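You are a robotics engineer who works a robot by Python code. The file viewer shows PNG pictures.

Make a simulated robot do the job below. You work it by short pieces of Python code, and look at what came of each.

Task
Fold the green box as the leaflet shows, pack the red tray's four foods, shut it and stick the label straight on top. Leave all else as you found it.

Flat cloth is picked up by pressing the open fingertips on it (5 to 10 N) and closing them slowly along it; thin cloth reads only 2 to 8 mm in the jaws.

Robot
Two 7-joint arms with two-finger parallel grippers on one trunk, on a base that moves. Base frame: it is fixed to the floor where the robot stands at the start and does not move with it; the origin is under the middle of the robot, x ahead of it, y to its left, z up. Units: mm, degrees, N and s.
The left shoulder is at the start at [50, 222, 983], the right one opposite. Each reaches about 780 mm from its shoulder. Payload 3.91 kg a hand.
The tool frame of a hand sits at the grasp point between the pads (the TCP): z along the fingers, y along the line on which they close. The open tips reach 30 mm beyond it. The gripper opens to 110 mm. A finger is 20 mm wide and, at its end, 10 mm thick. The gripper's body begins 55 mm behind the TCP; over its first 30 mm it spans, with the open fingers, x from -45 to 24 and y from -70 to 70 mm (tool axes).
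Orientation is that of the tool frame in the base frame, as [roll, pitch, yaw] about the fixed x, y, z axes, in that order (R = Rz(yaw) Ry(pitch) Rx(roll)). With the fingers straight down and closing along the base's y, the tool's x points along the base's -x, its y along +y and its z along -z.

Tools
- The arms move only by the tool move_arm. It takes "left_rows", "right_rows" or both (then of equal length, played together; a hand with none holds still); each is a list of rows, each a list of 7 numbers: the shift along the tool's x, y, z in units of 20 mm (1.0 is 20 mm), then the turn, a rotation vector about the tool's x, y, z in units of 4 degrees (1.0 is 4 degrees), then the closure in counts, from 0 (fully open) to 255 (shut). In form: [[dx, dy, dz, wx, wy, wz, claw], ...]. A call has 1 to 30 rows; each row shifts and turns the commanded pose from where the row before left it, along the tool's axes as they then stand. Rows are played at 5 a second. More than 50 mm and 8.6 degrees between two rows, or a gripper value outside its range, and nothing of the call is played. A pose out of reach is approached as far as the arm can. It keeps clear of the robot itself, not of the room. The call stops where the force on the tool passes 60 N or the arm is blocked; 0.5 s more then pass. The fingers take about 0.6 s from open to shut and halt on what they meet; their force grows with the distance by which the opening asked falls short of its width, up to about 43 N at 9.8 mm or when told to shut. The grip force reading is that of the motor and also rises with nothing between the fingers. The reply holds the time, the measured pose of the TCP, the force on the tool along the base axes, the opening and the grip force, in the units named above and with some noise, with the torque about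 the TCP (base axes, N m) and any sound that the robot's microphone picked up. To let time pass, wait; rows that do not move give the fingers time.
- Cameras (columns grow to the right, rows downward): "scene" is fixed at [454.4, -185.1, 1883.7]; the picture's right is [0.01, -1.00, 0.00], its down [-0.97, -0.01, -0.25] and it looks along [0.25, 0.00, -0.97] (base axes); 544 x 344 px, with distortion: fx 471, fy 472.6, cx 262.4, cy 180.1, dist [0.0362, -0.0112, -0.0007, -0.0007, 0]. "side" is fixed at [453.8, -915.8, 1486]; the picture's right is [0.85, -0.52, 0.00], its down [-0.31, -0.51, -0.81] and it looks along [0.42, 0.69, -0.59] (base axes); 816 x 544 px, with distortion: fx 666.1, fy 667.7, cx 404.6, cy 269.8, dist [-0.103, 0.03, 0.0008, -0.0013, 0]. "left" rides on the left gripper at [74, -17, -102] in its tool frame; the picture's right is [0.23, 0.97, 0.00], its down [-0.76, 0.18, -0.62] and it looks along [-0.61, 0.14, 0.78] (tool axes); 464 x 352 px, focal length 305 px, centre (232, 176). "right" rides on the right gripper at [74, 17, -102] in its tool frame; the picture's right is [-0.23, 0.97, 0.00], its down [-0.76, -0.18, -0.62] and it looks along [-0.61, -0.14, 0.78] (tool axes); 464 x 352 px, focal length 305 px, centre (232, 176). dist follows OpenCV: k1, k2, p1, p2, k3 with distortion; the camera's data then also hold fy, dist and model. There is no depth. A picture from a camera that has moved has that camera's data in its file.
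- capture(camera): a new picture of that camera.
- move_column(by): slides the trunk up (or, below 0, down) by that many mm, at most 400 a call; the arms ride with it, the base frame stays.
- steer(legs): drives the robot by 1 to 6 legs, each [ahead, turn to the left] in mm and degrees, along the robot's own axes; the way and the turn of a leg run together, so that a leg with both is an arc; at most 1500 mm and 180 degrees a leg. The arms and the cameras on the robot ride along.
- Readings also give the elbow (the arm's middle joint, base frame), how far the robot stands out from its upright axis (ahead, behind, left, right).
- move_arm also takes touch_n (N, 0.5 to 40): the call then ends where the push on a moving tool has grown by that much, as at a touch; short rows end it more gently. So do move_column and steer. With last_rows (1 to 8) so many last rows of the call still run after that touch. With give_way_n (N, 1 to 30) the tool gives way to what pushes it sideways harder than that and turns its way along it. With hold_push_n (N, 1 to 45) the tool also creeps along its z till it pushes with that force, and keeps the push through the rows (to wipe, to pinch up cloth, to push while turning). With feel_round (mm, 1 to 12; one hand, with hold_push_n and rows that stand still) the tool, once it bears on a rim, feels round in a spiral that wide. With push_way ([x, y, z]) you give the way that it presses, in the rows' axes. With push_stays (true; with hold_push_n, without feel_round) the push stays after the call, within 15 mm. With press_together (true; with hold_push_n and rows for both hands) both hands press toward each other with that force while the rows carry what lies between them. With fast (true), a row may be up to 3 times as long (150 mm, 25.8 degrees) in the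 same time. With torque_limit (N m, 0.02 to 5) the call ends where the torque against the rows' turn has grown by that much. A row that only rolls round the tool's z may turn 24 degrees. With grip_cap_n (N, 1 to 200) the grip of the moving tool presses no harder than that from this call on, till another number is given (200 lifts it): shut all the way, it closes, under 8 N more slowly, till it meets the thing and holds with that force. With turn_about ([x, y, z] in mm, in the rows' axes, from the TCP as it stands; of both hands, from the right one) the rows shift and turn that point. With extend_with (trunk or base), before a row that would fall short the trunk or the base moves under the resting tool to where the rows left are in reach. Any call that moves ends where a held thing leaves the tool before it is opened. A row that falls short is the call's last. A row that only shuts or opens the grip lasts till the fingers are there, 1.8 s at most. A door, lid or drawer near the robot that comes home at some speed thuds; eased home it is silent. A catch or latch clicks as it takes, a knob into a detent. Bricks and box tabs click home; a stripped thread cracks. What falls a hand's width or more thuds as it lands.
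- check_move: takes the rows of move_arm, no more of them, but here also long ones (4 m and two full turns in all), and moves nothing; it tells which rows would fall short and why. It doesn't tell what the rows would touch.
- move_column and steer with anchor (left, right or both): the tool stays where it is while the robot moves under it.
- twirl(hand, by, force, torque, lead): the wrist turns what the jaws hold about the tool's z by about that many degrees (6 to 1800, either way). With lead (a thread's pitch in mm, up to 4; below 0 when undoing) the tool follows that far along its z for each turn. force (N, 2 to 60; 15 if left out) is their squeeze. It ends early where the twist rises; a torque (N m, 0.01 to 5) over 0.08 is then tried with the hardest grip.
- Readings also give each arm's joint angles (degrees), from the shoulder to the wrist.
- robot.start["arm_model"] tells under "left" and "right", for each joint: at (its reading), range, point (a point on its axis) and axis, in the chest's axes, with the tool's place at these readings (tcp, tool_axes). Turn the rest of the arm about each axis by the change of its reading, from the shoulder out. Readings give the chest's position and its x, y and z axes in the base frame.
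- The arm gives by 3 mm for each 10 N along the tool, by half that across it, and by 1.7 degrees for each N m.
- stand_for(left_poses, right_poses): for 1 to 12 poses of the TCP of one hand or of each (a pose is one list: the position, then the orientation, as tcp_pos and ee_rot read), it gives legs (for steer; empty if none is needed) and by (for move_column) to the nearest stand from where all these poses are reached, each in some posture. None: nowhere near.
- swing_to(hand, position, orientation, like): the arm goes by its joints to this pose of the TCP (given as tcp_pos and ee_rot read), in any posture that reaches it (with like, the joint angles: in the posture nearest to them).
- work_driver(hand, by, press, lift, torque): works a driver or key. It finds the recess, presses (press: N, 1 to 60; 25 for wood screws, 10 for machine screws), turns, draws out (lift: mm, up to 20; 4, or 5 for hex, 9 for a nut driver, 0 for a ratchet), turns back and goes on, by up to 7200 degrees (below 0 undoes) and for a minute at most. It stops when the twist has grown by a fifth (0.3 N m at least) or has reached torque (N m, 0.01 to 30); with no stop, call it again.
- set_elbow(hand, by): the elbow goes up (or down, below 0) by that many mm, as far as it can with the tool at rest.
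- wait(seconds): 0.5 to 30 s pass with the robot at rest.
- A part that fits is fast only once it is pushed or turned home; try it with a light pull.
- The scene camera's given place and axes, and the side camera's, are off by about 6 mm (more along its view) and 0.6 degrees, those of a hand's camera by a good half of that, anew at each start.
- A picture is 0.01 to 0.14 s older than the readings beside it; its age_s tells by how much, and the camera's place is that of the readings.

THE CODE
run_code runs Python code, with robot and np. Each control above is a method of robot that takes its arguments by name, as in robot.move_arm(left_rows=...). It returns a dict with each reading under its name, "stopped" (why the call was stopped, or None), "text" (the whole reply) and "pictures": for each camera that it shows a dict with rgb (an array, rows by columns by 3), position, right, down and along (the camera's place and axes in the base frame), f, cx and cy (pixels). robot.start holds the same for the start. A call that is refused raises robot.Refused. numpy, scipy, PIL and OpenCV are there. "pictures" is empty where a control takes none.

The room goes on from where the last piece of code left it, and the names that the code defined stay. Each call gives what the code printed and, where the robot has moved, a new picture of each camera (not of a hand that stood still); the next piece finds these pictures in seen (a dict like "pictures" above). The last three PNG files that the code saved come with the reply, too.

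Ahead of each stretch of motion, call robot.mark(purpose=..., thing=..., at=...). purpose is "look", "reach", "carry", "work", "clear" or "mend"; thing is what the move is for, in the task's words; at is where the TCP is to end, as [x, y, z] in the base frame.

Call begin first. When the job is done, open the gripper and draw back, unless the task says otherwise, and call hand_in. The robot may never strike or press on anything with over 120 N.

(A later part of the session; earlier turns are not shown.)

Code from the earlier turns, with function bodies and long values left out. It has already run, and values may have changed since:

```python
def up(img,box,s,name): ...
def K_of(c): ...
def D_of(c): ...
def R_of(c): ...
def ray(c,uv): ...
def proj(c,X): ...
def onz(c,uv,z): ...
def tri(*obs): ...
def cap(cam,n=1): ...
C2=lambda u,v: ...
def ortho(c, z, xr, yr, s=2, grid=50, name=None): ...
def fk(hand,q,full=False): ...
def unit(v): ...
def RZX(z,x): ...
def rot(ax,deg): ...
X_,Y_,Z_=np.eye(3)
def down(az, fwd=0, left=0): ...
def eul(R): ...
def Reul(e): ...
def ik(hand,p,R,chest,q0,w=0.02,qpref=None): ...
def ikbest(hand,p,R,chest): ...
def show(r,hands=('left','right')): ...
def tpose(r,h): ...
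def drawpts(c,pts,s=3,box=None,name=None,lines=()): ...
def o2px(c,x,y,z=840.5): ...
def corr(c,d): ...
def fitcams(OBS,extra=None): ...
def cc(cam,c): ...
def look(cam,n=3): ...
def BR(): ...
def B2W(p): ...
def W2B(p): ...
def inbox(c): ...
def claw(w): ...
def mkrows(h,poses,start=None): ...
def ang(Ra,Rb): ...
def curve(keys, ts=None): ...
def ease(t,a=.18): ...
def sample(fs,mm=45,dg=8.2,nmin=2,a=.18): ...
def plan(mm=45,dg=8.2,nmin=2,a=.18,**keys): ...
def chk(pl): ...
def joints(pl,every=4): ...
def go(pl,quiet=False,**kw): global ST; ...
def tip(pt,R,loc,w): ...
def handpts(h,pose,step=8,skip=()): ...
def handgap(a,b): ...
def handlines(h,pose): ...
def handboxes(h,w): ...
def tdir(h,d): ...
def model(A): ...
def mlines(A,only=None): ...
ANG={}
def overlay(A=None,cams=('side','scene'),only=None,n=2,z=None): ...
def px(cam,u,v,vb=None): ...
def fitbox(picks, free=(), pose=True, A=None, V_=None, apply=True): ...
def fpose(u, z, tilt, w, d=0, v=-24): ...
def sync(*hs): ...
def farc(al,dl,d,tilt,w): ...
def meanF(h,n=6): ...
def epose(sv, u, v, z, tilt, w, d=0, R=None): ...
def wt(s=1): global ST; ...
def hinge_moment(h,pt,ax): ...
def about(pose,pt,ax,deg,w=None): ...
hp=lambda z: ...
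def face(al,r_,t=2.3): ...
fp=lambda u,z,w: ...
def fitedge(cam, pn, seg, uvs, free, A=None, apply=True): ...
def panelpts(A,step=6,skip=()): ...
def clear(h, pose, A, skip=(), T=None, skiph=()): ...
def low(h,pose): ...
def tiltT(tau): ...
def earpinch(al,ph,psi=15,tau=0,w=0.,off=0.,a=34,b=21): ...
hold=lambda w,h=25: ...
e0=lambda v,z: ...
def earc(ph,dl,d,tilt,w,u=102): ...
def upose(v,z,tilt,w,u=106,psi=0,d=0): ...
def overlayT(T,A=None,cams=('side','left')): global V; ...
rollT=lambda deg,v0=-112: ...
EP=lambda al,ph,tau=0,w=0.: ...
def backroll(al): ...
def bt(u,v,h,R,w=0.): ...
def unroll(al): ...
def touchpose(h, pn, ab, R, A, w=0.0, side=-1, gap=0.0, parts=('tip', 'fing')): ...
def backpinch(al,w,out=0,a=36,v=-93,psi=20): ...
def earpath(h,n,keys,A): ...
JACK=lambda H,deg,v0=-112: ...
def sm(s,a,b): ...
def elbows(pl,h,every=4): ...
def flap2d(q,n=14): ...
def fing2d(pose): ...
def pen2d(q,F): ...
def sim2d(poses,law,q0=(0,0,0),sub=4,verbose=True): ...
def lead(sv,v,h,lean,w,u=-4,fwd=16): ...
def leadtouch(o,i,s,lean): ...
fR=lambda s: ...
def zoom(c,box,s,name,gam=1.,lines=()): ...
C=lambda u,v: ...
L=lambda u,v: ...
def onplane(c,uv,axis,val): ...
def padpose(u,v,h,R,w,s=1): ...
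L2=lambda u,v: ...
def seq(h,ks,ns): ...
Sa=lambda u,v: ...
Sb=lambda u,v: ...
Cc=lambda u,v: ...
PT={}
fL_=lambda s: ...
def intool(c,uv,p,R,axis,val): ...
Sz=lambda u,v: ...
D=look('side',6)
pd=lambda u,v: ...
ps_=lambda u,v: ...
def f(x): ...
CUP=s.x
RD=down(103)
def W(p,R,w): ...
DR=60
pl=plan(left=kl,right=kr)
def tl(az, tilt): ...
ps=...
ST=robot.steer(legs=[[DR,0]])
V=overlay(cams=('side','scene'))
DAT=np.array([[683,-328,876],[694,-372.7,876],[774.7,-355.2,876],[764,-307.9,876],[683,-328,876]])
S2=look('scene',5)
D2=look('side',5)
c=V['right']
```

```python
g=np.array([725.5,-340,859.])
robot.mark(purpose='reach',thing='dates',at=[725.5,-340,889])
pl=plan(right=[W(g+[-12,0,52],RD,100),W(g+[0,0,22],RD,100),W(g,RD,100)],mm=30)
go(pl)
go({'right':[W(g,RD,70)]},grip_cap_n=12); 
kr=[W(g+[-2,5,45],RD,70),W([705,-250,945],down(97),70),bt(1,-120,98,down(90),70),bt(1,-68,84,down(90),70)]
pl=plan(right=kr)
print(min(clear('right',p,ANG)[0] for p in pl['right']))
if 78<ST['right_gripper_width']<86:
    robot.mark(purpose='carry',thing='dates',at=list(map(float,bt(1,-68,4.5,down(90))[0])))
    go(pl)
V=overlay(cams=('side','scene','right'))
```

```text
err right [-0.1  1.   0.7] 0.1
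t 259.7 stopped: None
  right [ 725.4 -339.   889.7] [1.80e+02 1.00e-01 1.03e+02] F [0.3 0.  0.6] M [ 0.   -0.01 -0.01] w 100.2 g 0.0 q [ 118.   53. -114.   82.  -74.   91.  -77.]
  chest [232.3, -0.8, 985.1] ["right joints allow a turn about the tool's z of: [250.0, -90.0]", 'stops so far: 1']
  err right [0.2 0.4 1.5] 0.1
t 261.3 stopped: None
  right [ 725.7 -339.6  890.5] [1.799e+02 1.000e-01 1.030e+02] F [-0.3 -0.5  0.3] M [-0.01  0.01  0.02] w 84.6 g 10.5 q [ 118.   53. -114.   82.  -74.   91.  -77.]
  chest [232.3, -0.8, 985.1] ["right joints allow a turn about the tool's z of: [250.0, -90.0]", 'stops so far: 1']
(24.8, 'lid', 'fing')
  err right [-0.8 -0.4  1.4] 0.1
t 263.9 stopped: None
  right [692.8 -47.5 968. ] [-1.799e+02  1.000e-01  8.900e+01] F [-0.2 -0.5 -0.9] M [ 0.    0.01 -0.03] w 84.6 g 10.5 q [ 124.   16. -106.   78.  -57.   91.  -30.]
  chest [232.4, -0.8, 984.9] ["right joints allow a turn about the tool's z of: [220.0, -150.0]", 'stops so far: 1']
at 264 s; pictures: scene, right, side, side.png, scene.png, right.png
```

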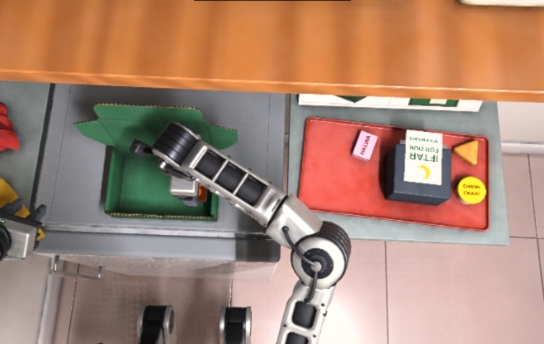

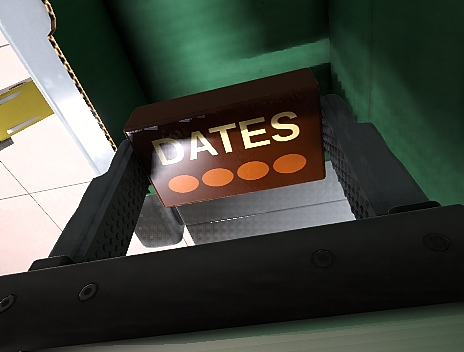

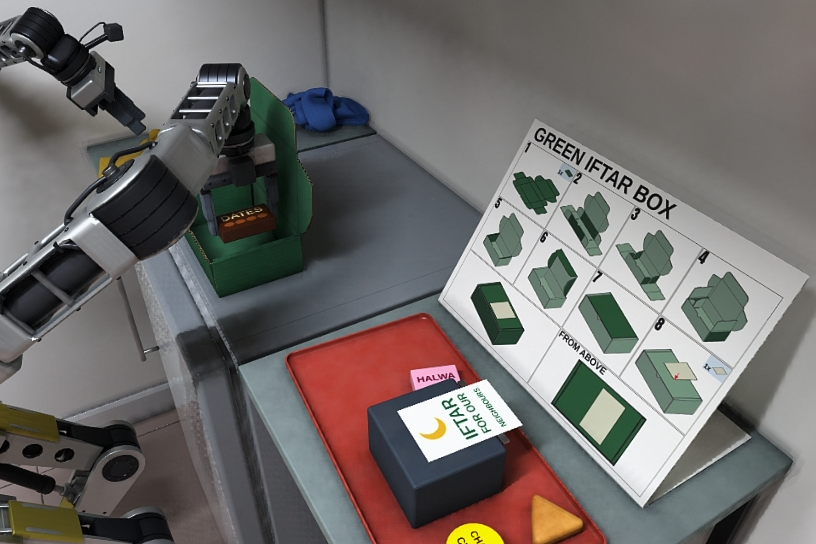

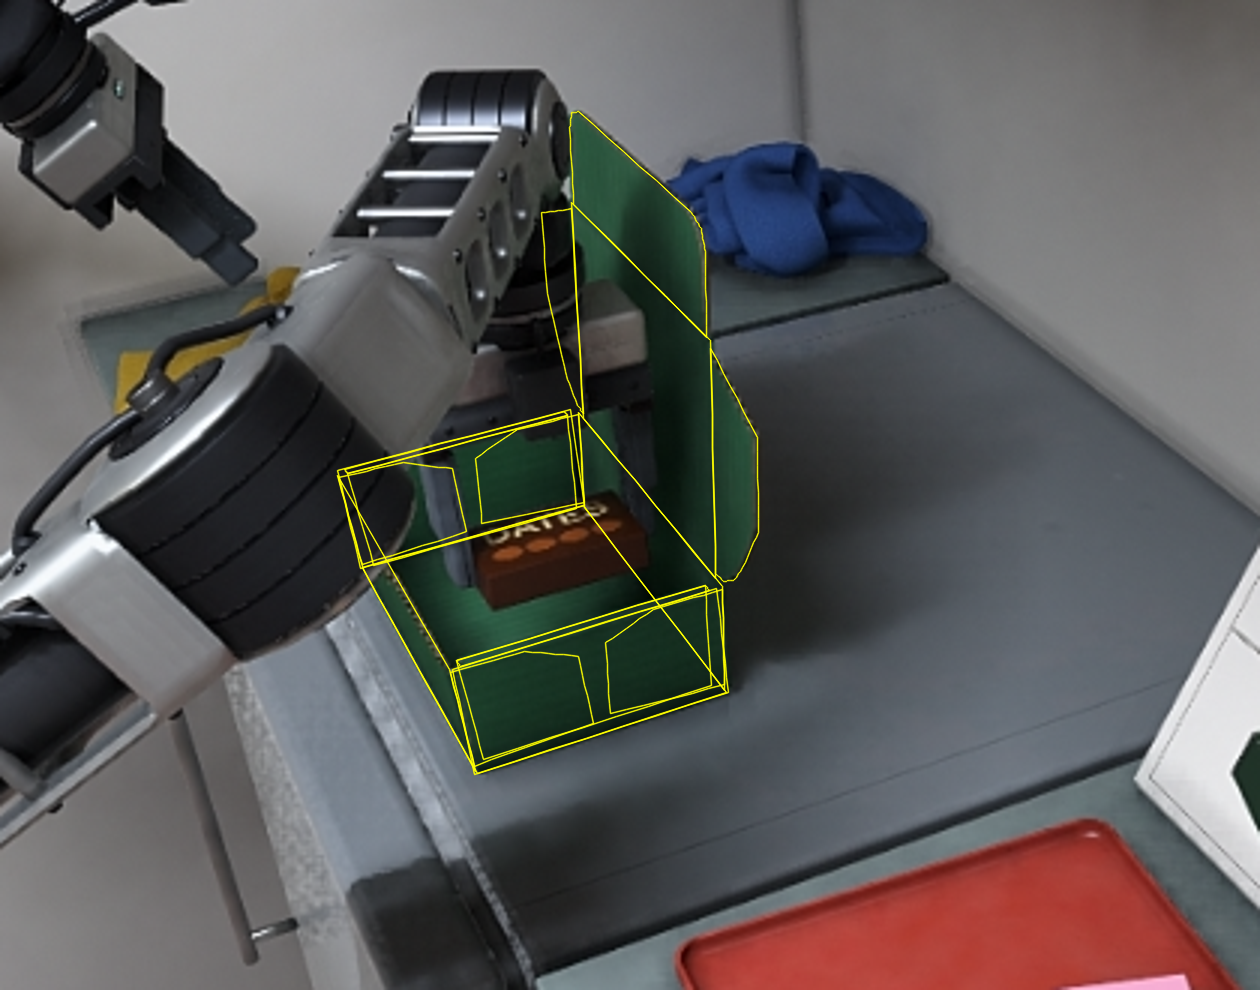

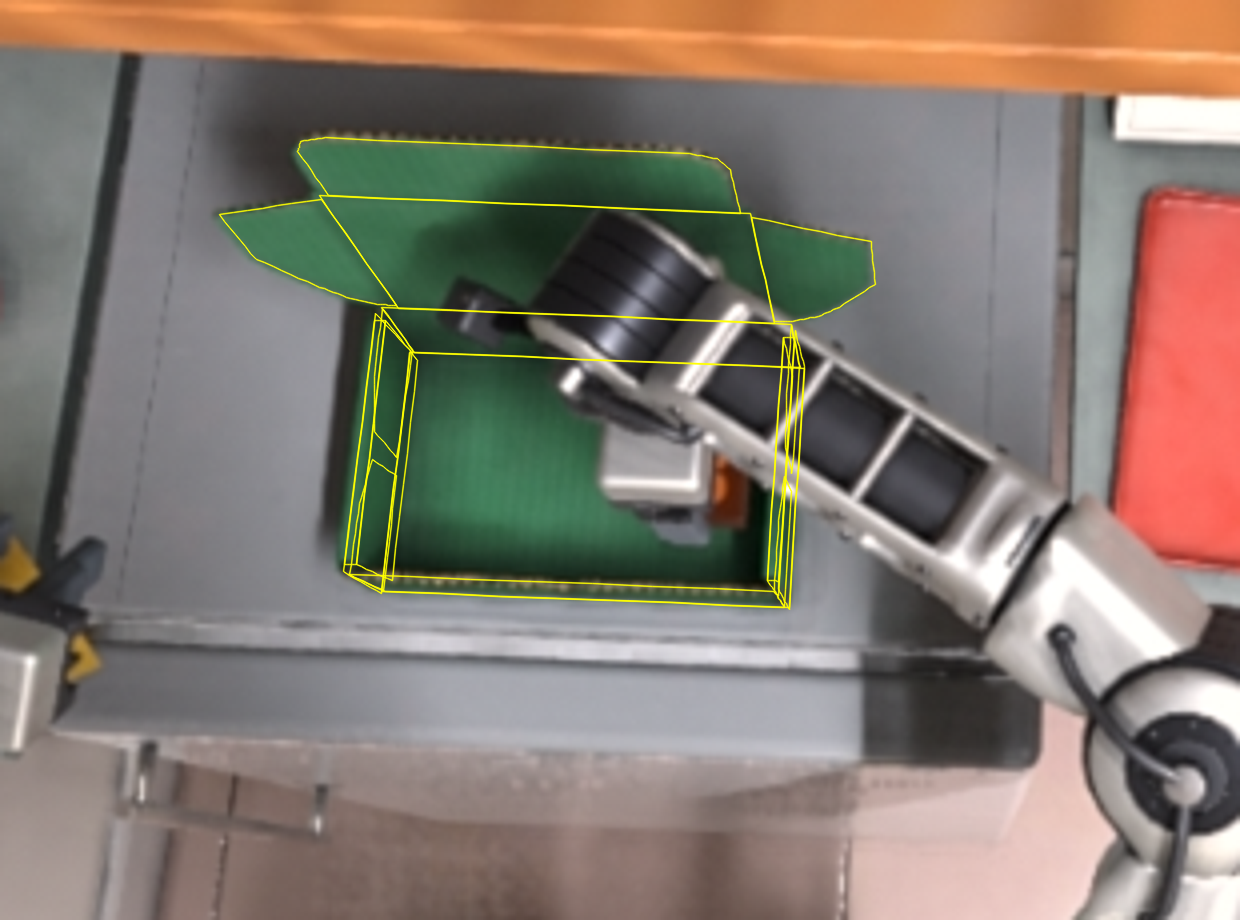

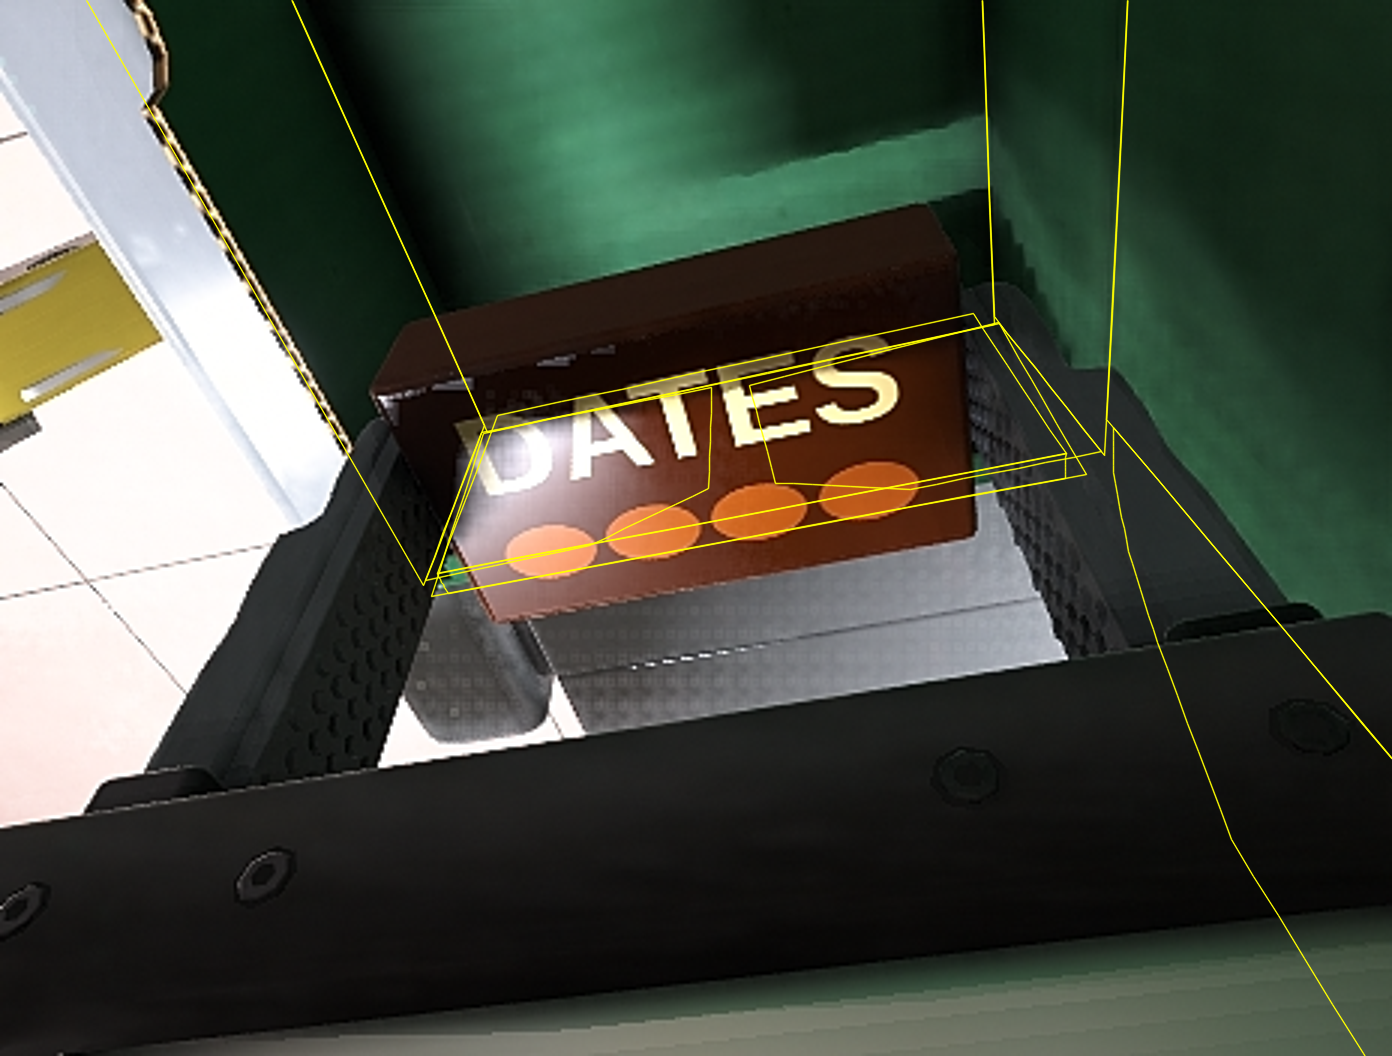

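```python
def boxpts(c4,z0,z1,step=4):
    c4=np.array(c4,float)[:,:2]; out=[]
    n=int(np.linalg.norm(c4[1]-c4[0])/step)+2; m=int(np.linalg.norm(c4[3]-c4[0])/step)+2
    for i,a in enumerate(np.linspace(0,1,n)):
        for j,b in enumerate(np.linspace(0,1,m)):
            p=(1-b)*((1-a)*c4[0]+a*c4[1])+b*((1-a)*c4[3]+a*c4[2])
            zs=np.r_[np.arange(z0,z1,step),z1] if (i in(0,n-1) or j in(0,m-1)) else [z1]
            out+=[[*p,z] for z in zs]
    return np.array(out)
OB={'disp':boxpts([PT['disp NL'],PT['disp NR'],PT['disp FR'],PT['disp FL']],855,927.5),
    'lip':boxpts([[787.5,-480],[776.5,-580],PT['lipR'],PT['lipL']],925,928),
    'label':boxpts([PT['labNL'],PT['labNR'],PT['labFR'],PT['labFL']],929,929.5),
    'cup':np.array([[CUP[0]+r*np.cos(a),CUP[1]+r*np.sin(a),z] for a in np.linspace(0,6.28,40) for r,z in ((30.4,884),(15,884),(30,875),(28,865))])}
def wclear(h,pose,names=None,skiph=()):
    p,R,w=pose; res=[]
    for k in names or OB:
        L=(OB[k]-p)@R; best=[]
        for n,xs,ys,zs in handboxes(h,w):
            if n in skiph: continue
            lo=np.array([xs[0],ys[0],zs[0]]); hi=np.array([xs[1],ys[1],zs[1]])
            d=np.maximum(lo-L,L-hi); dd=np.where((d<0).all(1),d.max(1),np.linalg.norm(np.maximum(d,0),axis=1))
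            best.append((round(float(dd.min()),1),k,n))
        res.append(min(best))
    return sorted(res)
q=np.array(ST['right_joint angles'],float)
for az in (-6,-2,2):
  for t in (33,37,41):
    ps=W([800,-646,862.5],tl(az,-t),64); q2,e=ik('right',ps[0],ps[1],ST['chest position'],np.array([113,55,-123,35,-84,60,-30.]))
    print(az,t,q2.round(),round(e,1),wclear('right',ps)[:2],low('right',ps))
ps=W([800,-646,862.5],tl(-1,-38),64)
chk({'right':seq('right',[ps],[25])})
```

```text
Traceback (most recent call last):
  File "code124", line 11, in <module>
    'lip':boxpts([[787.5,-480],[776.5,-580],PT['lipR'],PT['lipL']],925,928),
          ~~~~~~^^^^^^^^^^^^^^^^^^^^^^^^^^^^^^^^^^^^^^^^^^^^^^^^^^^^^^^^^^^
  File "code124", line 2, in boxpts
    c4=np.array(c4,float)[:,:2]; out=[]
       ~~~~~~~~^^^^^^^^^^
ValueError: setting an array element with a sequence. The requested array has an inhomogeneous shape after 1 dimensions. The detected shape was (4,) + inhomogeneous part.
at 264 s; pictures: none, as the robot has not moved
```

```python
_bp=boxpts
def boxpts(c4,z0,z1,step=4): return _bp([np.array(c,float)[:2] for c in c4],z0,z1,step)
OB={'disp':boxpts([PT['disp NL'],PT['disp NR'],PT['disp FR'],PT['disp FL']],855,927.5),
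    'lip':boxpts([[787.5,-480],[776.5,-580],PT['lipR'],PT['lipL']],925,928),
    'label':boxpts([PT['labNL'],PT['labNR'],PT['labFR'],PT['labFL']],929,929.5),
    'cup':np.array([[CUP[0]+r*np.cos(a),CUP[1]+r*np.sin(a),z] for a in np.linspace(0,6.28,40) for r,z in ((30.4,884),(15,884),(30,875),(28,865))])}
def wclear(h,pose,names=None,skiph=()):
    p,R,w=pose; res=[]
    for k in names or OB:
        L=(OB[k]-p)@R; best=[]
        for n,xs,ys,zs in handboxes(h,w):
            if n in skiph: continue
            lo=np.array([xs[0],ys[0],zs[0]]); hi=np.array([xs[1],ys[1],zs[1]])
            d=np.maximum(lo-L,L-hi); dd=np.where((d<0).all(1),d.max(1),np.linalg.norm(np.maximum(d,0),axis=1))
            best.append((round(float(dd.min()),1),k,n))
        res.append(min(best))
    return sorted(res)
for az in (-6,-2,2):
  for t in (33,37,41):
    ps=W([800,-646,862.5],tl(az,-t),64); q2,e=ik('right',ps[0],ps[1],ST['chest position'],np.array([113,55,-123,35,-84,60,-30.]))
    print(az,t,q2.round(),round(e,1),wclear('right',ps)[:2],low('right',ps),ps[1][:,2].round(2))
for t in (34,38):
    ps=W([800,-646,862.5],tl(-1,-t),64)
    chk({'right':seq('right',[ps],[25])})
```

```text
-6 33 [ 107.   60. -112.   31.  -65.   64.  -27.] 0.0 [(5.3, 'disp', 'fing'), (14.2, 'lip', 'fing')] (7.1, 'tip') [ 0.54 -0.06 -0.84]
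-6 37 [ 109.   65. -114.   39.  -65.   58.  -25.] 0.0 [(5.3, 'disp', 'fing'), (14.5, 'lip', 'fing')] (6.5, 'tip') [ 0.6  -0.06 -0.8 ]
-6 41 [ 110.   69. -114.   46.  -66.   53.  -24.] 0.0 [(5.2, 'disp', 'fing'), (16.1, 'lip', 'fing')] (5.9, 'tip') [ 0.65 -0.07 -0.75]
-2 33 [ 104.   58. -109.   24.  -62.   67.  -35.] 0.0 [(7.4, 'disp', 'fing'), (16.3, 'lip', 'fing')] (7.1, 'tip') [ 0.54 -0.02 -0.84]
-2 37 [ 107.   63. -111.   34.  -62.   61.  -33.] 0.0 [(7.4, 'disp', 'fing'), (17.4, 'lip', 'fing')] (6.5, 'tip') [ 0.6  -0.02 -0.8 ]
-2 41 [ 108.   68. -112.   41.  -62.   55.  -32.] 0.0 [(7.4, 'disp', 'fing'), (19.0, 'cup', 'body')] (5.9, 'tip') [ 0.66 -0.02 -0.75]
2 33 [ 101.   52. -103.   11.  -61.   72.  -46.] 0.2 [(9.0, 'disp', 'fing'), (18.7, 'lip', 'fing')] (7.1, 'tip') [ 0.54  0.02 -0.84]
2 37 [ 104.   61. -107.   28.  -59.   64.  -41.] 0.0 [(9.0, 'disp', 'fing'), (20.5, 'lip', 'fing')] (6.5, 'tip') [ 0.6   0.02 -0.8 ]
2 41 [ 105.   66. -108.   36.  -58.   59.  -39.] 0.0 [(9.0, 'disp', 'fing'), (19.0, 'cup', 'body')] (5.9, 'tip') [ 0.66  0.02 -0.75]
25 rows: every row is in reach
25 rows: every row is in reach
at 264 s; pictures: scene, side
```

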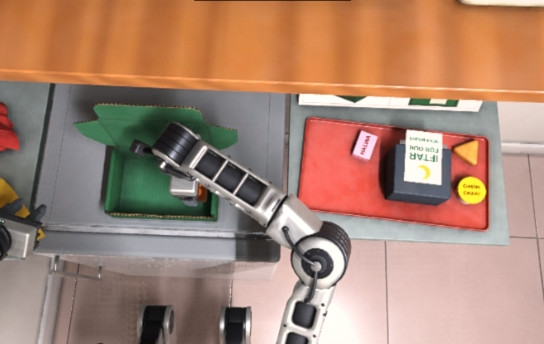

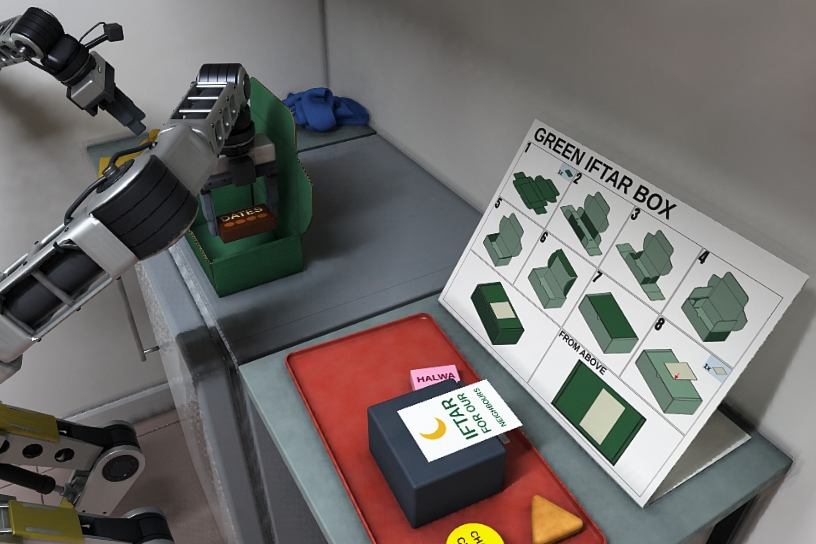

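```python
R9=down(90)
go(plan(right=[bt(3.5,-68,60,R9,70),bt(3.5,-68,4.2,R9,70)],mm=22))
assert not ST['stopped'] and abs(ST['right_wrist_force'][2])<12
robot.mark(purpose='clear',thing='dates',at=list(map(float,bt(3.5,-68,90,R9)[0])))
go({'right':[bt(3.5,-68,4.8,R9,92)]})
RS=tl(-2,-34)
robot.mark(purpose='reach',thing='samosa',at=list(map(float,W([800,-646,862.5],RS,64)[0])))
kr=[bt(3.5,-68,45,R9,92),bt(2,-74,92,R9,90),bt(-10,-190,118,down(72),75),W([715,-420,990],tl(28,-20),64),W([762,-610,975],tl(0,-33),64),W([778,-648,935],RS,64)]
pl=plan(right=kr); chk(pl)
print(min(clear('right',p,ANG)[0] for p in pl['right']),min(wclear('right',p)[0] for p in pl['right']))
go(pl)
c=look('right'); V['right']=c
SAM=np.array([[796,-619.5,871],[818.5,-673.4,871],[761.3,-665,871],[796,-619.5,871]])
drawpts(c,[],3,None,'right.png',[SAM,[PT['disp NR'],PT['disp FR'],PT['disp FL']],[PT['labNR'],PT['labFR'],PT['labFL']]]);
V=overlay(cams=('scene',)); V['right']=c
```

```text
err right [-1.5 -1.2  3.1] 0.1
t 265.2 stopped: None
  right [694.6 -48.4 889.9] [1.8e+02 1.0e-01 8.9e+01] F [ 0.9 -1.1  3.9] M [-0.05  0.18  0.04] w 84.9 g 10.6 q [ 118.   17. -110.   85.  -62.   82.  -28.]
  chest [234.0, 0.6, 985.0] ["right joints allow a turn about the tool's z of: [220.0, -150.0]", 'stops so far: 1']
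  err right [-0.2 -0.1  0.5] 0.1
t 266.2 stopped: None
  right [695.9 -47.3 887.9] [1.8e+02 1.0e-01 8.9e+01] F [ 0.3  0.6 -0.3] M [0.   0.02 0.01] w 91.8 g 0.0 q [ 118.   17. -110.   85.  -63.   82.  -27.]
  chest [234.2, 0.6, 984.9] ["right joints allow a turn about the tool's z of: [220.0, -150.0]", 'stops so far: 1']
24 rows: every row is in reach
(5.3, 'B', 'fing') (16.1, 'disp', 'tip')
  err right [-2.3 -0.8 -0.1] 0.2
t 271.4 stopped: None
  right [ 758.9 -648.2  959.8] [179.8 -34.   -1.9] F [ 0.  -0.4  0. ] M [0.05 0.01 0.  ] w 64.5 g 0.0 q [ 119.   60. -115.   28.  -65.   73.  -33.]
  chest [232.5, 0.0, 984.0] ["right joints allow a turn about the tool's z of: [210.0, -140.0]", 'stops so far: 1']
at 271 s; pictures: scene, right, side, right.png, scene.png
```

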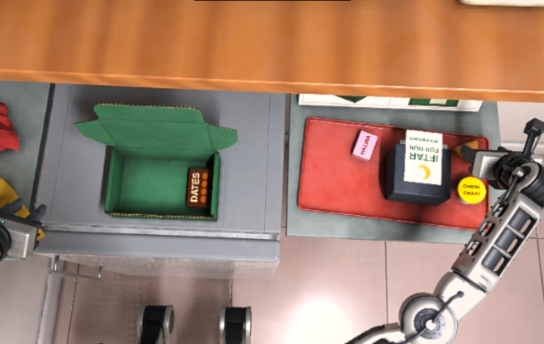

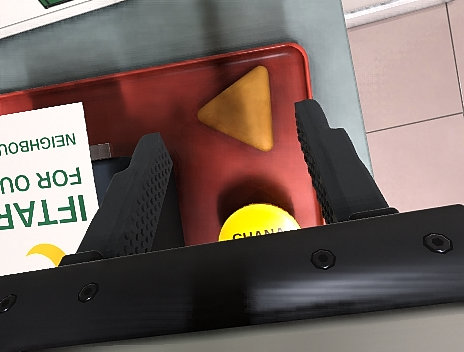

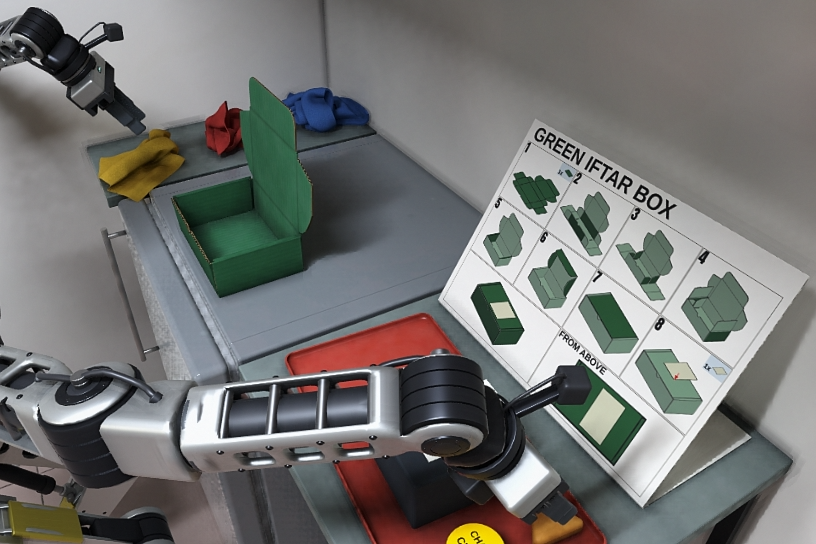

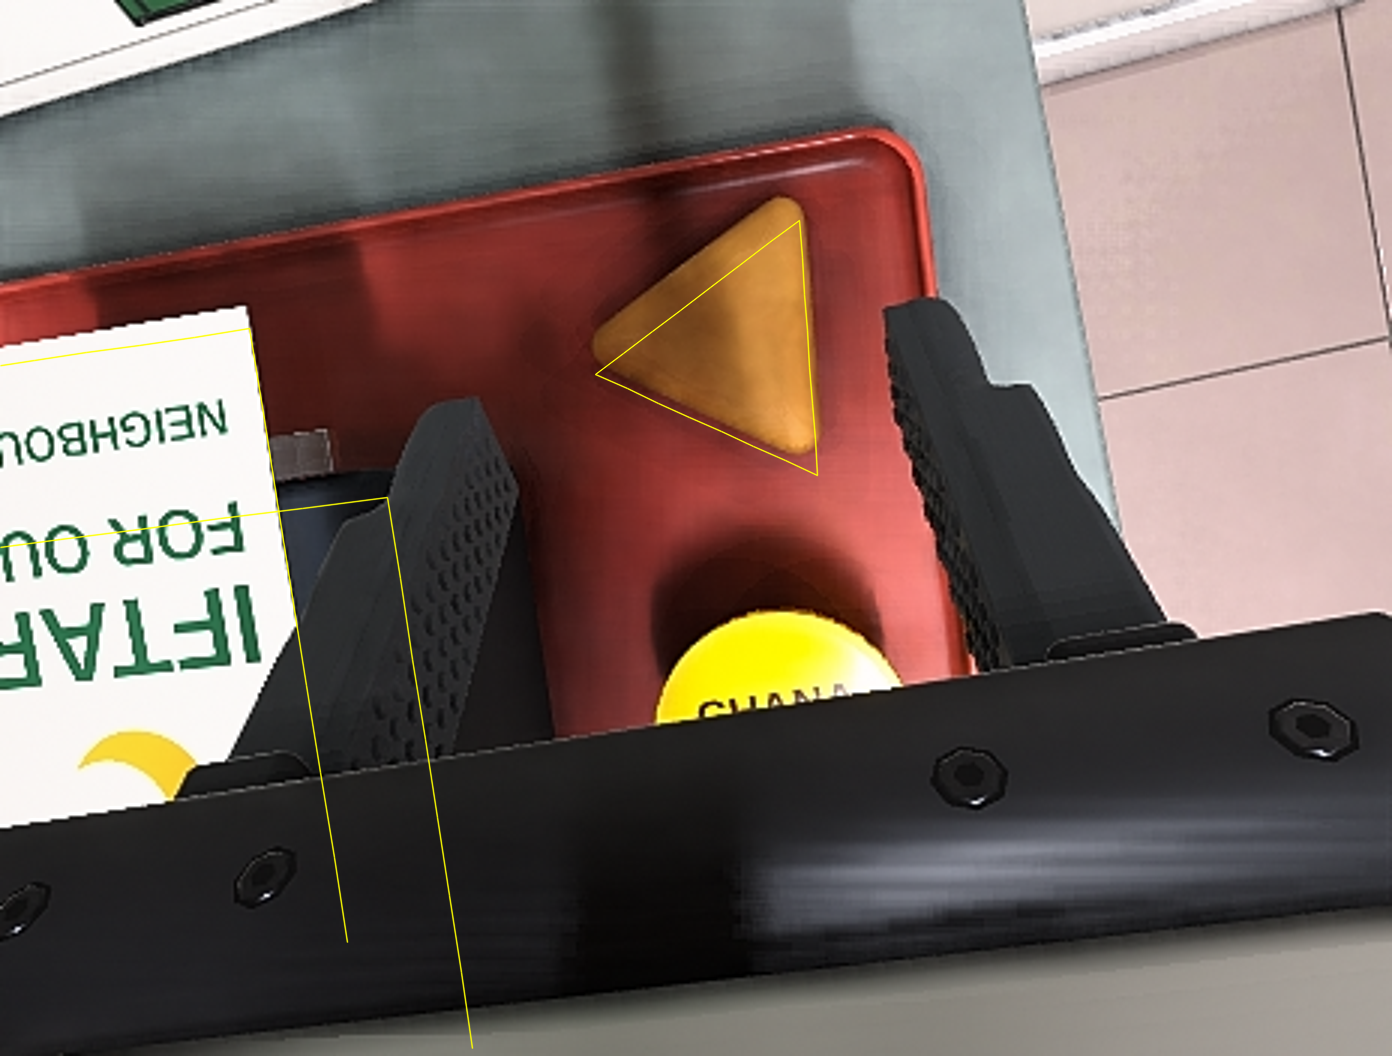

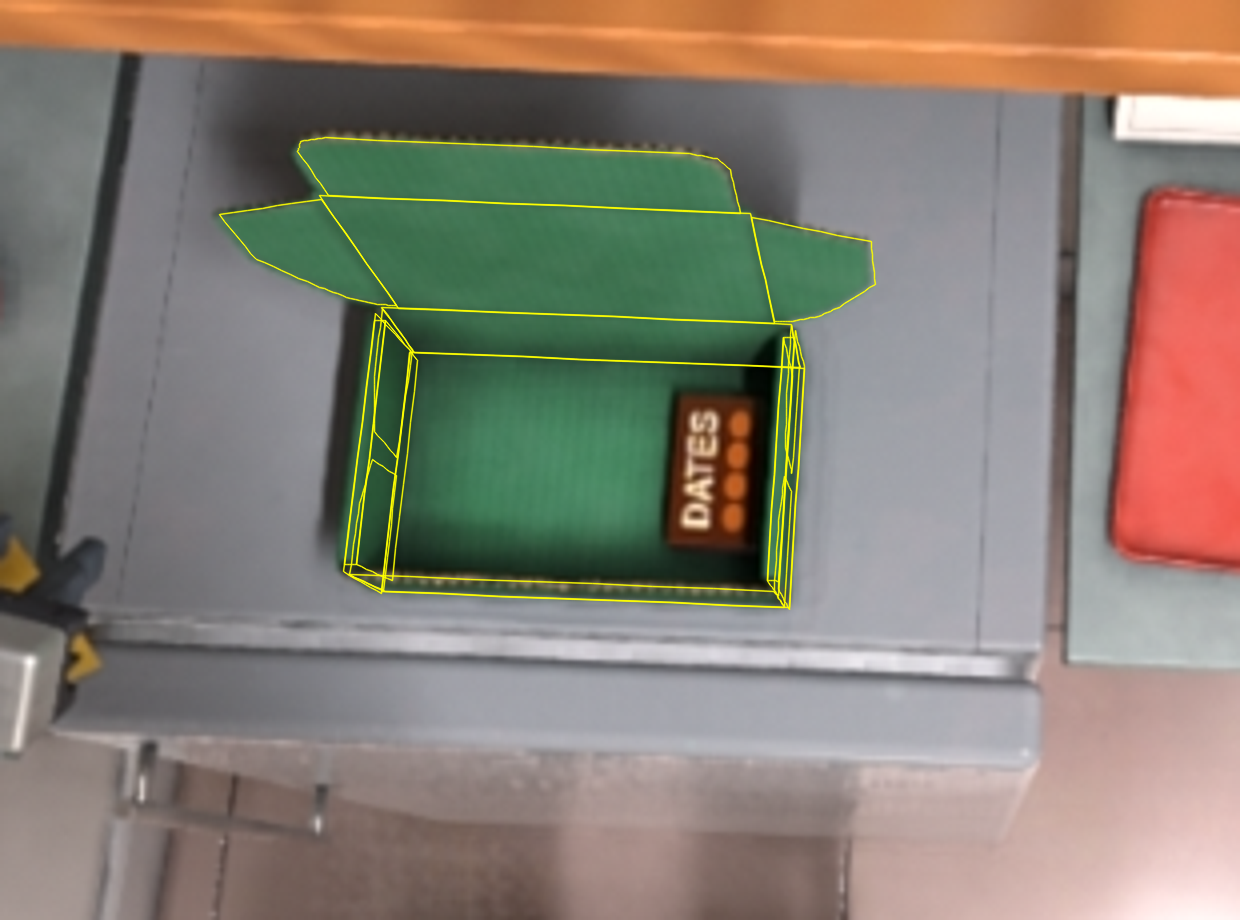

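```python
f3=lambda p,z:onz(c,np.array(p)/3,z).round(1)
print('sam',[f3(p,868) for p in [(593,348),(797,200),(806,450),(812,330)]])
print('rim outer',f3((936,290),862),f3((975,660),862),'inner',f3((915,250),862),f3((958,640),862),'far',f3((700,150),862))
print('disp foot',f3((530,560),855),f3((555,735),855),'lip',f3((330,428),927.5),'label',f3((246,306),929.3))
print('cup',[f3(p,884) for p in [(657,715),(700,640),(780,610),(860,640),(900,682)]])
print(tri((c,np.array((246,306))/3),(D,pd(860,390))))
print(tri((c,np.array((880,128))/3),(D,pd(1345,1065))))
ortho(c,862,(690,860),(-720,-560),5,20,'right.png');
```

```text
sam [array([ 802.5, -619.8,  868. ]), array([ 823.5, -674. ,  868. ]), array([ 767.4, -663.7,  868. ]), array([ 794.1, -671. ,  868. ])]
rim outer [ 796.8 -701.   862. ] [ 709.1 -692.1  862. ] inner [ 807.  -698.2  862. ] [ 714.6 -689.2  862. ] far [ 842.2 -654.7  862. ]
disp foot [ 755.5 -587.8  855. ] [ 708.7 -583.   855. ] lip [ 791.2 -581.5  927.5] label [ 815.6 -572.8  929.3]
cup [array([ 716.5, -617.9,  884. ]), array([ 731.4, -631.6,  884. ]), array([ 734.4, -650.6,  884. ]), array([ 724.3, -666.3,  884. ]), array([ 713.4, -672.8,  884. ])]
(array([ 819.02814551, -565.50802394,  917.66513979]), [0.32336959942192517, 0.32336959942189536])
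(array([ 833.87726426, -694.9648875 ,  860.57984969]), [2.703801778150716, 2.703801778150658])
at 271 s; pictures: right.png
```

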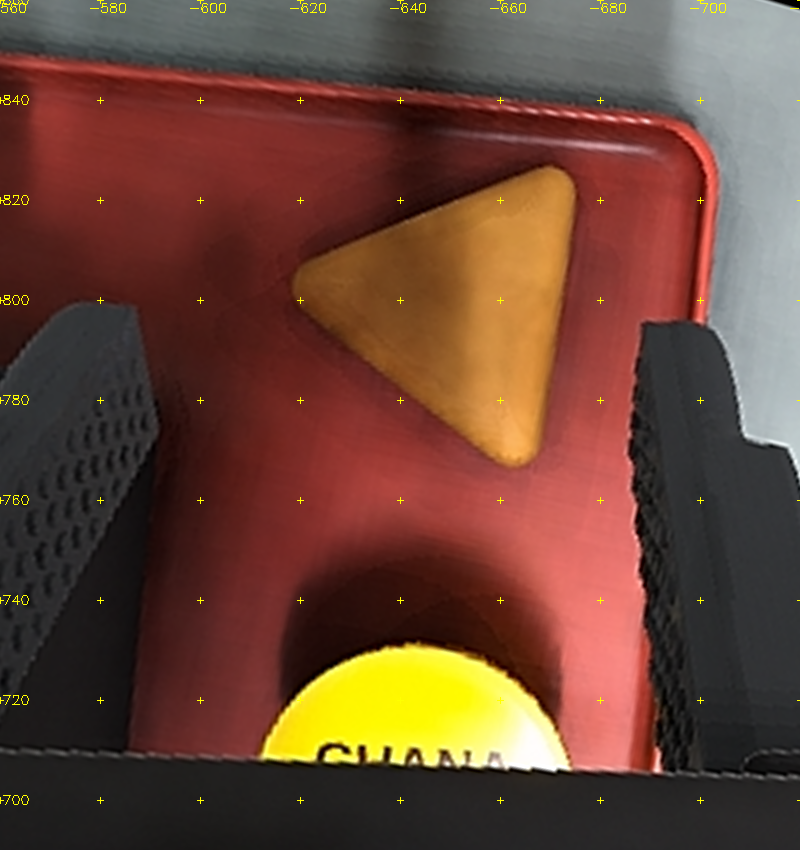

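```python
RS=tl(-4,-34); g=np.array([806.,-646.3,862.8])
pl=plan(right=[W(g+[-9,-1,32],RS,64),W(g+[-1,0,10],RS,64),W(g,RS,64)],mm=22); chk(pl)
print(min(wclear('right',p)[0] for p in pl['right']))
go(pl)
assert not ST['stopped'] and np.linalg.norm(ST['right_wrist_force'])<6
go({'right':[W(g,RS,38)]},grip_cap_n=9)
print(ST['right_gripper_width'])
if 46<ST['right_gripper_width']<58:
    robot.mark(purpose='carry',thing='samosa',at=list(map(float,bt(38,36,8,tl(0,-28))[0])))
    go(plan(right=[W(g+[-6,0,30],RS,38),W(g+[-30,0,95],RS,38)],mm=30))
c=look('right'); drawpts(c,[],3,None,'right.png');
```

```text
5 rows: every row is in reach
(6.3, 'disp', 'fing')
  err right [-3.4  1.6  6.6] 1.9
t 272.9 stopped: None
  right [ 785.9 -643.5  894.3] [-177.9  -33.4   -5.3] F [  8.2 -12.4  15.7] M [1.35 1.09 0.08] w 64.5 g 0.0 q [ 106.   56. -112.   22.  -59.   67.  -34.]
  chest [232.4, 0.0, 984.3] ["right joints allow a turn about the tool's z of: [210.0, -140.0]", 'stops so far: 1']
Traceback (most recent call last):
  File "code128", line 5, in <module>
    assert not ST['stopped'] and np.linalg.norm(ST['right_wrist_force'])<6
           ^^^^^^^^^^^^^^^^^^^^^^^^^^^^^^^^^^^^^^^^^^^^^^^^^^^^^^^^^^^^^^^
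AssertionError
at 273 s; pictures: scene, right, side
```

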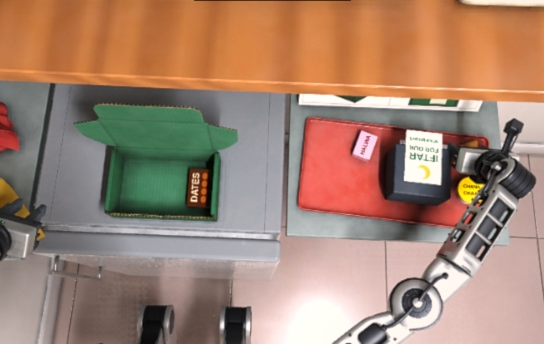

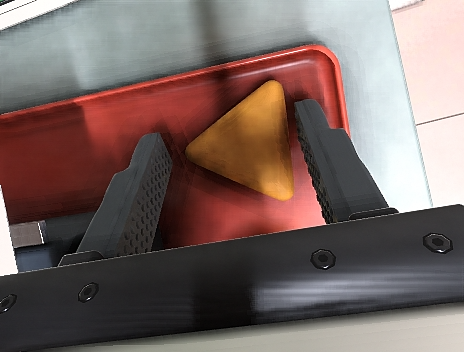

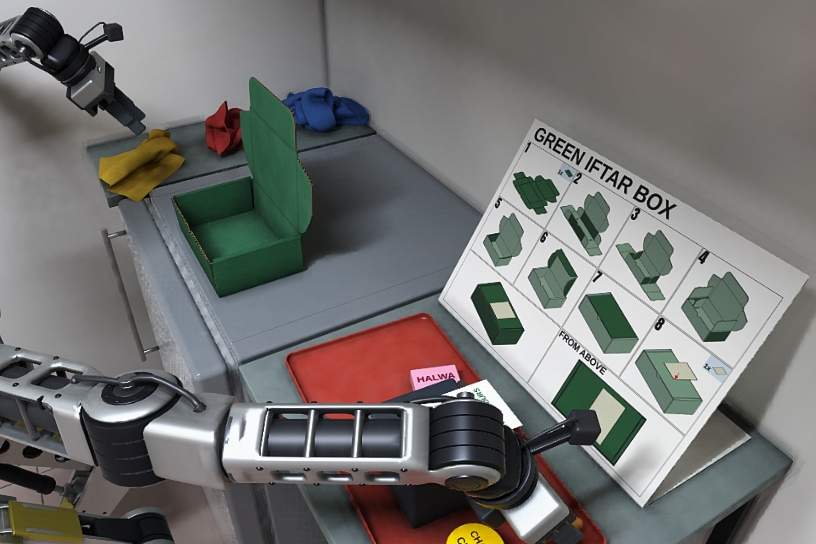

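```python
_hb=handboxes
def handboxes(h,w):
    return _hb(h,w)+[('wide',(-24,24),(-58,58),(-100,-58))]
cur=(*tpose(ST,'right'),64.5); print('now',wclear('right',cur)[:2])
c=look('right'); print('lip',onz(c,(41,221),927.5).round(1),'samA',onz(c,(186,153),868).round(1),onz(c,(291,140),868).round(1),onz(c,(278,81),868).round(1))
q=np.array(ST['right_joint angles'],float)
for az,t,r in [(-4,34,0),(-2,38,2),(0,39,2),(0,40,3),(2,40,2),(2,42,3),(4,42,1),(-2,40,4)]:
    R=rot(X_,r)@tl(az,-t); ps=W([807,-647.5,864],R,64); q2,e=ik('right',ps[0],ps[1],ST['chest position'],q)
    print(az,t,r,q2.round(),round(e,1),wclear('right',ps)[:2],low('right',ps),R[:,2].round(2))
```

```text
now [(3.7, 'disp', 'wide'), (14.2, 'lip', 'fing')]
lip [ 791.2 -580.1  927.5] samA [ 802.6 -618.5  868. ] [ 794.7 -671.1  868. ] [ 823.4 -672.2  868. ]
-4 34 0 [ 105.   56. -112.   22.  -60.   65.  -34.] 0.0 [(-0.7, 'disp', 'wide'), (16.1, 'lip', 'fing')] (8.4, 'tip') [ 0.56 -0.04 -0.83]
-2 38 2 [ 104.   59. -109.   26.  -57.   63.  -37.] 0.0 [(3.8, 'disp', 'wide'), (19.4, 'lip', 'fing')] (6.4, 'tip') [ 0.62  0.01 -0.79]
0 39 2 [ 103.   59. -108.   24.  -55.   63.  -41.] 0.0 [(6.2, 'disp', 'wide'), (20.8, 'lip', 'fing')] (6.2, 'tip') [ 0.63  0.03 -0.78]
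0 40 3 [ 102.   60. -107.   24.  -54.   63.  -41.] 0.0 [(7.3, 'disp', 'wide'), (21.2, 'cup', 'body')] (5.4, 'tip') [ 0.64  0.04 -0.76]
2 40 2 [ 102.   59. -106.   22.  -53.   64.  -45.] 0.0 [(8.5, 'disp', 'wide'), (21.5, 'cup', 'body')] (6.1, 'tip') [ 0.64  0.05 -0.76]
2 42 3 [ 101.   61. -106.   25.  -52.   62.  -45.] 0.0 [(9.7, 'disp', 'wide'), (18.3, 'cup', 'body')] (5.1, 'tip') [ 0.67  0.06 -0.74]
4 42 1 [ 102.   61. -106.   25.  -52.   62.  -47.] 0.0 [(9.7, 'disp', 'wide'), (18.8, 'cup', 'body')] (6.6, 'tip') [ 0.67  0.06 -0.74]
-2 40 4 [ 103.   61. -108.   26.  -55.   62.  -38.] 0.0 [(6.0, 'disp', 'wide'), (20.9, 'cup', 'body')] (4.7, 'tip') [ 0.64  0.03 -0.77]
at 273 s; pictures: none, as the robot has not moved
```

```python
def handboxes(h,w):
    return _hb(h,w)+[('wide',(-24,24),(-61,61),(-100,-57))]
RS=rot(X_,2.3)@tl(1,-40); g=np.array([807,-647.3,864.5])
robot.mark(purpose='mend',thing='samosa',at=list(map(float,W(g,RS,64)[0])))
go({'right':seq('right',[W(g+[-2,-1.5,10],RS,64)],[2])})
if np.linalg.norm(ST['right_wrist_force'])<3:
    go({'right':seq('right',[W(g,RS,64)],[2])},touch_n=4)
c=look('right'); drawpts(c,[],3,None,'right.png');
print(W2B(ST['right_tcp_pos']), tpose(ST,'right')[0]+30*tpose(ST,'right')[1][:,2])
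```

```text
err right [-1.7 -0.2  0.2] 0.3
t 273.7 stopped: None
  right [ 784.  -650.3  897.6] [-176.9  -39.7   -1.1] F [ 0.1 -0.2  0.6] M [0.01 0.02 0.01] w 64.5 g 0.0 q [ 104.   60. -108.   24.  -55.   65.  -42.]
  chest [232.4, 0.2, 983.9] ["right joints allow a turn about the tool's z of: [220.0, -130.0]", 'stops so far: 1']
  err right [-0.4 -0.2  2. ] 0.3
t 274.5 stopped: None
  right [ 787.3 -648.8  889.4] [-177.2  -39.9   -1. ] F [1.1 0.2 0.1] M [-0.01  0.    0.01] w 64.5 g 0.0 q [ 103.   60. -107.   25.  -55.   63.  -42.]
  chest [232.5, 0.0, 984.0] ["right joints allow a turn about the tool's z of: [220.0, -130.0]", 'stops so far: 1']
[ 105.11882226 -667.96321457   36.8       ] [ 806.54316387 -647.67017435  866.41252214]
at 274 s; pictures: scene, right, side, right.png
```

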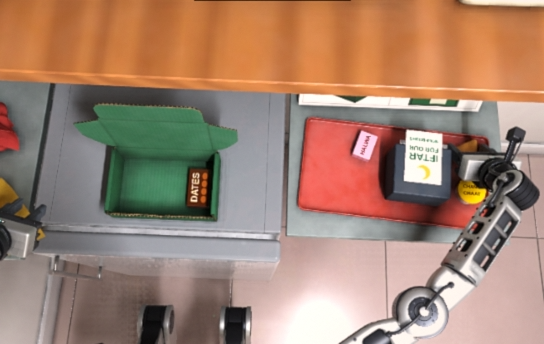

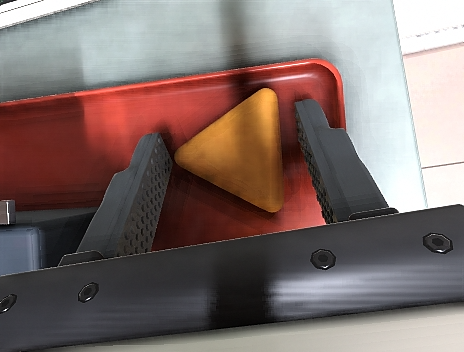

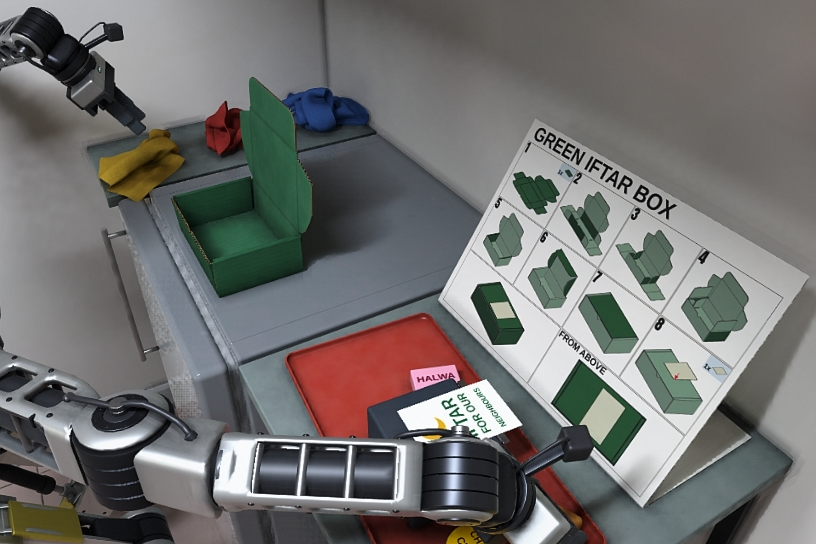

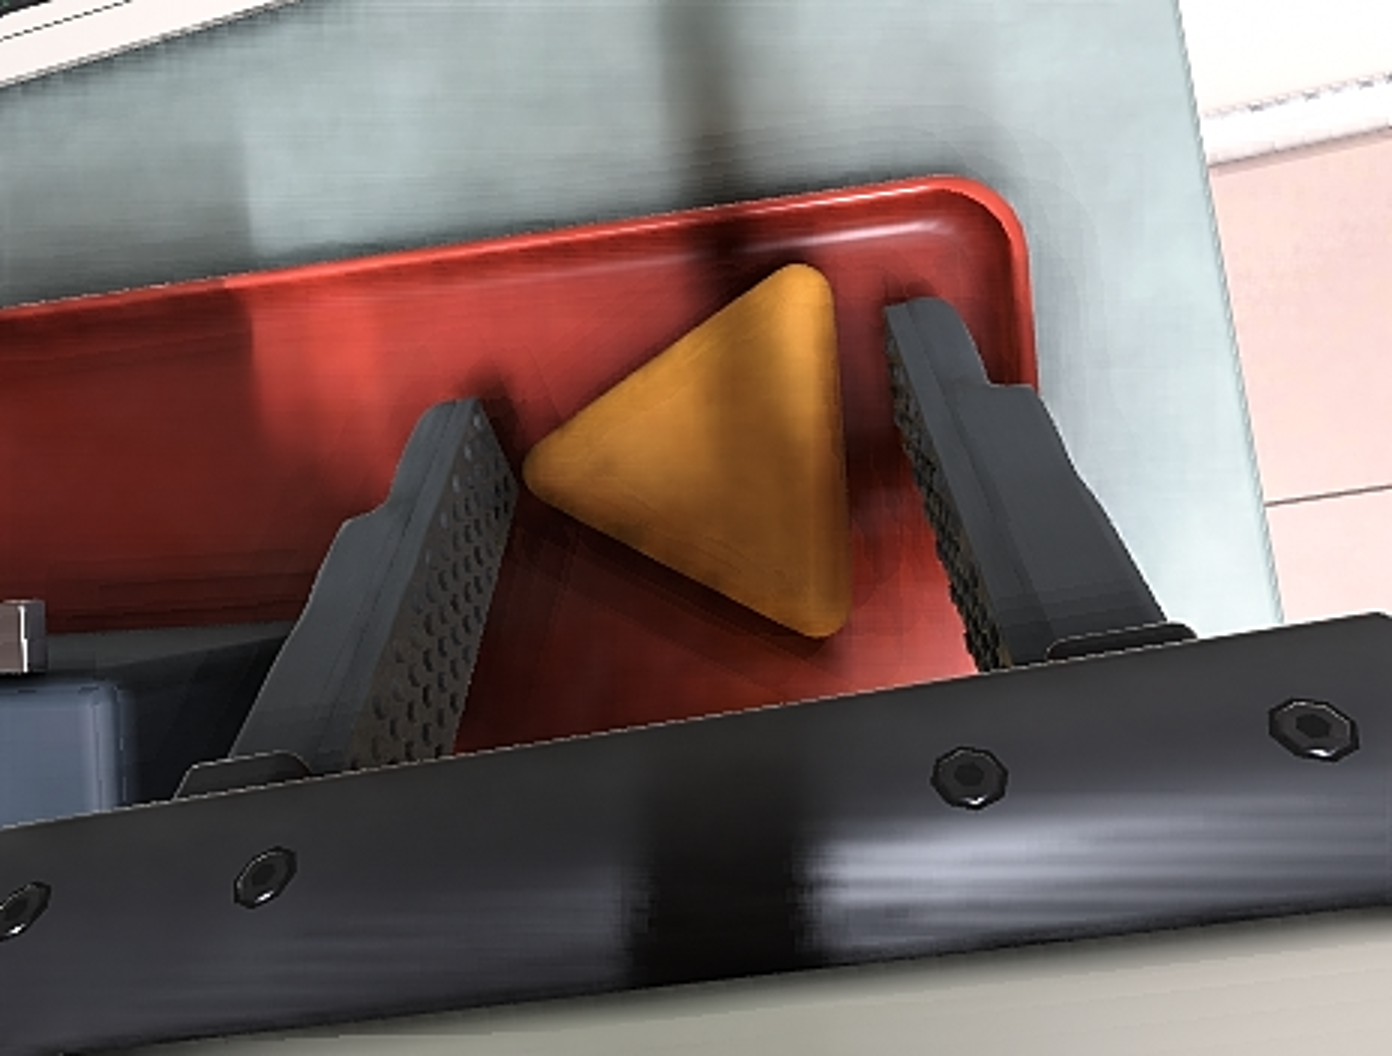

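```python
g=g+[1,0,-2.2]
robot.mark(purpose='reach',thing='samosa',at=list(map(float,W(g,RS,64)[0])))
go({'right':[W(g,RS,64),W(g,RS,38)]},grip_cap_n=9)
if 46<ST['right_gripper_width']<58:
    robot.mark(purpose='carry',thing='samosa',at=list(map(float,bt(38,36,8,tl(0,-28))[0])))
    go(plan(right=[W(g+[-6,-1,30],RS,38),W(g+[-30,0,100],tl(0,-37),38)],mm=30))
c=look('right'); drawpts(c,[],3,None,'right.png');
```

```text
err right [-1.3 -0.6  1.4] 0.3
t 275.5 stopped: None
  right [ 787.4 -649.2  886.6] [-177.3  -40.    -0.9] F [-1.5  0.6 -0.1] M [0.02 0.01 0.04] w 55.1 g 9.6 q [ 103.   60. -107.   25.  -55.   63.  -42.]
  chest [232.5, 0.0, 984.0] ["right joints allow a turn about the tool's z of: [220.0, -130.0]", 'stops so far: 1']
  err right [-0.8 -1.6  1.1] 0.2
t 277.0 stopped: None
  right [ 759.1 -648.9  987.4] [ 1.798e+02 -3.690e+01  1.000e-01] F [-0.1  0.3  0.6] M [ 0.    0.01 -0.02] w 54.9 g 10.0 q [ 120.   59. -111.   25.  -66.   76.  -37.]
  chest [232.6, 0.0, 984.0] ["right joints allow a turn about the tool's z of: [210.0, -130.0]", 'stops so far: 1']
at 277 s; pictures: scene, right, side, right.png
```

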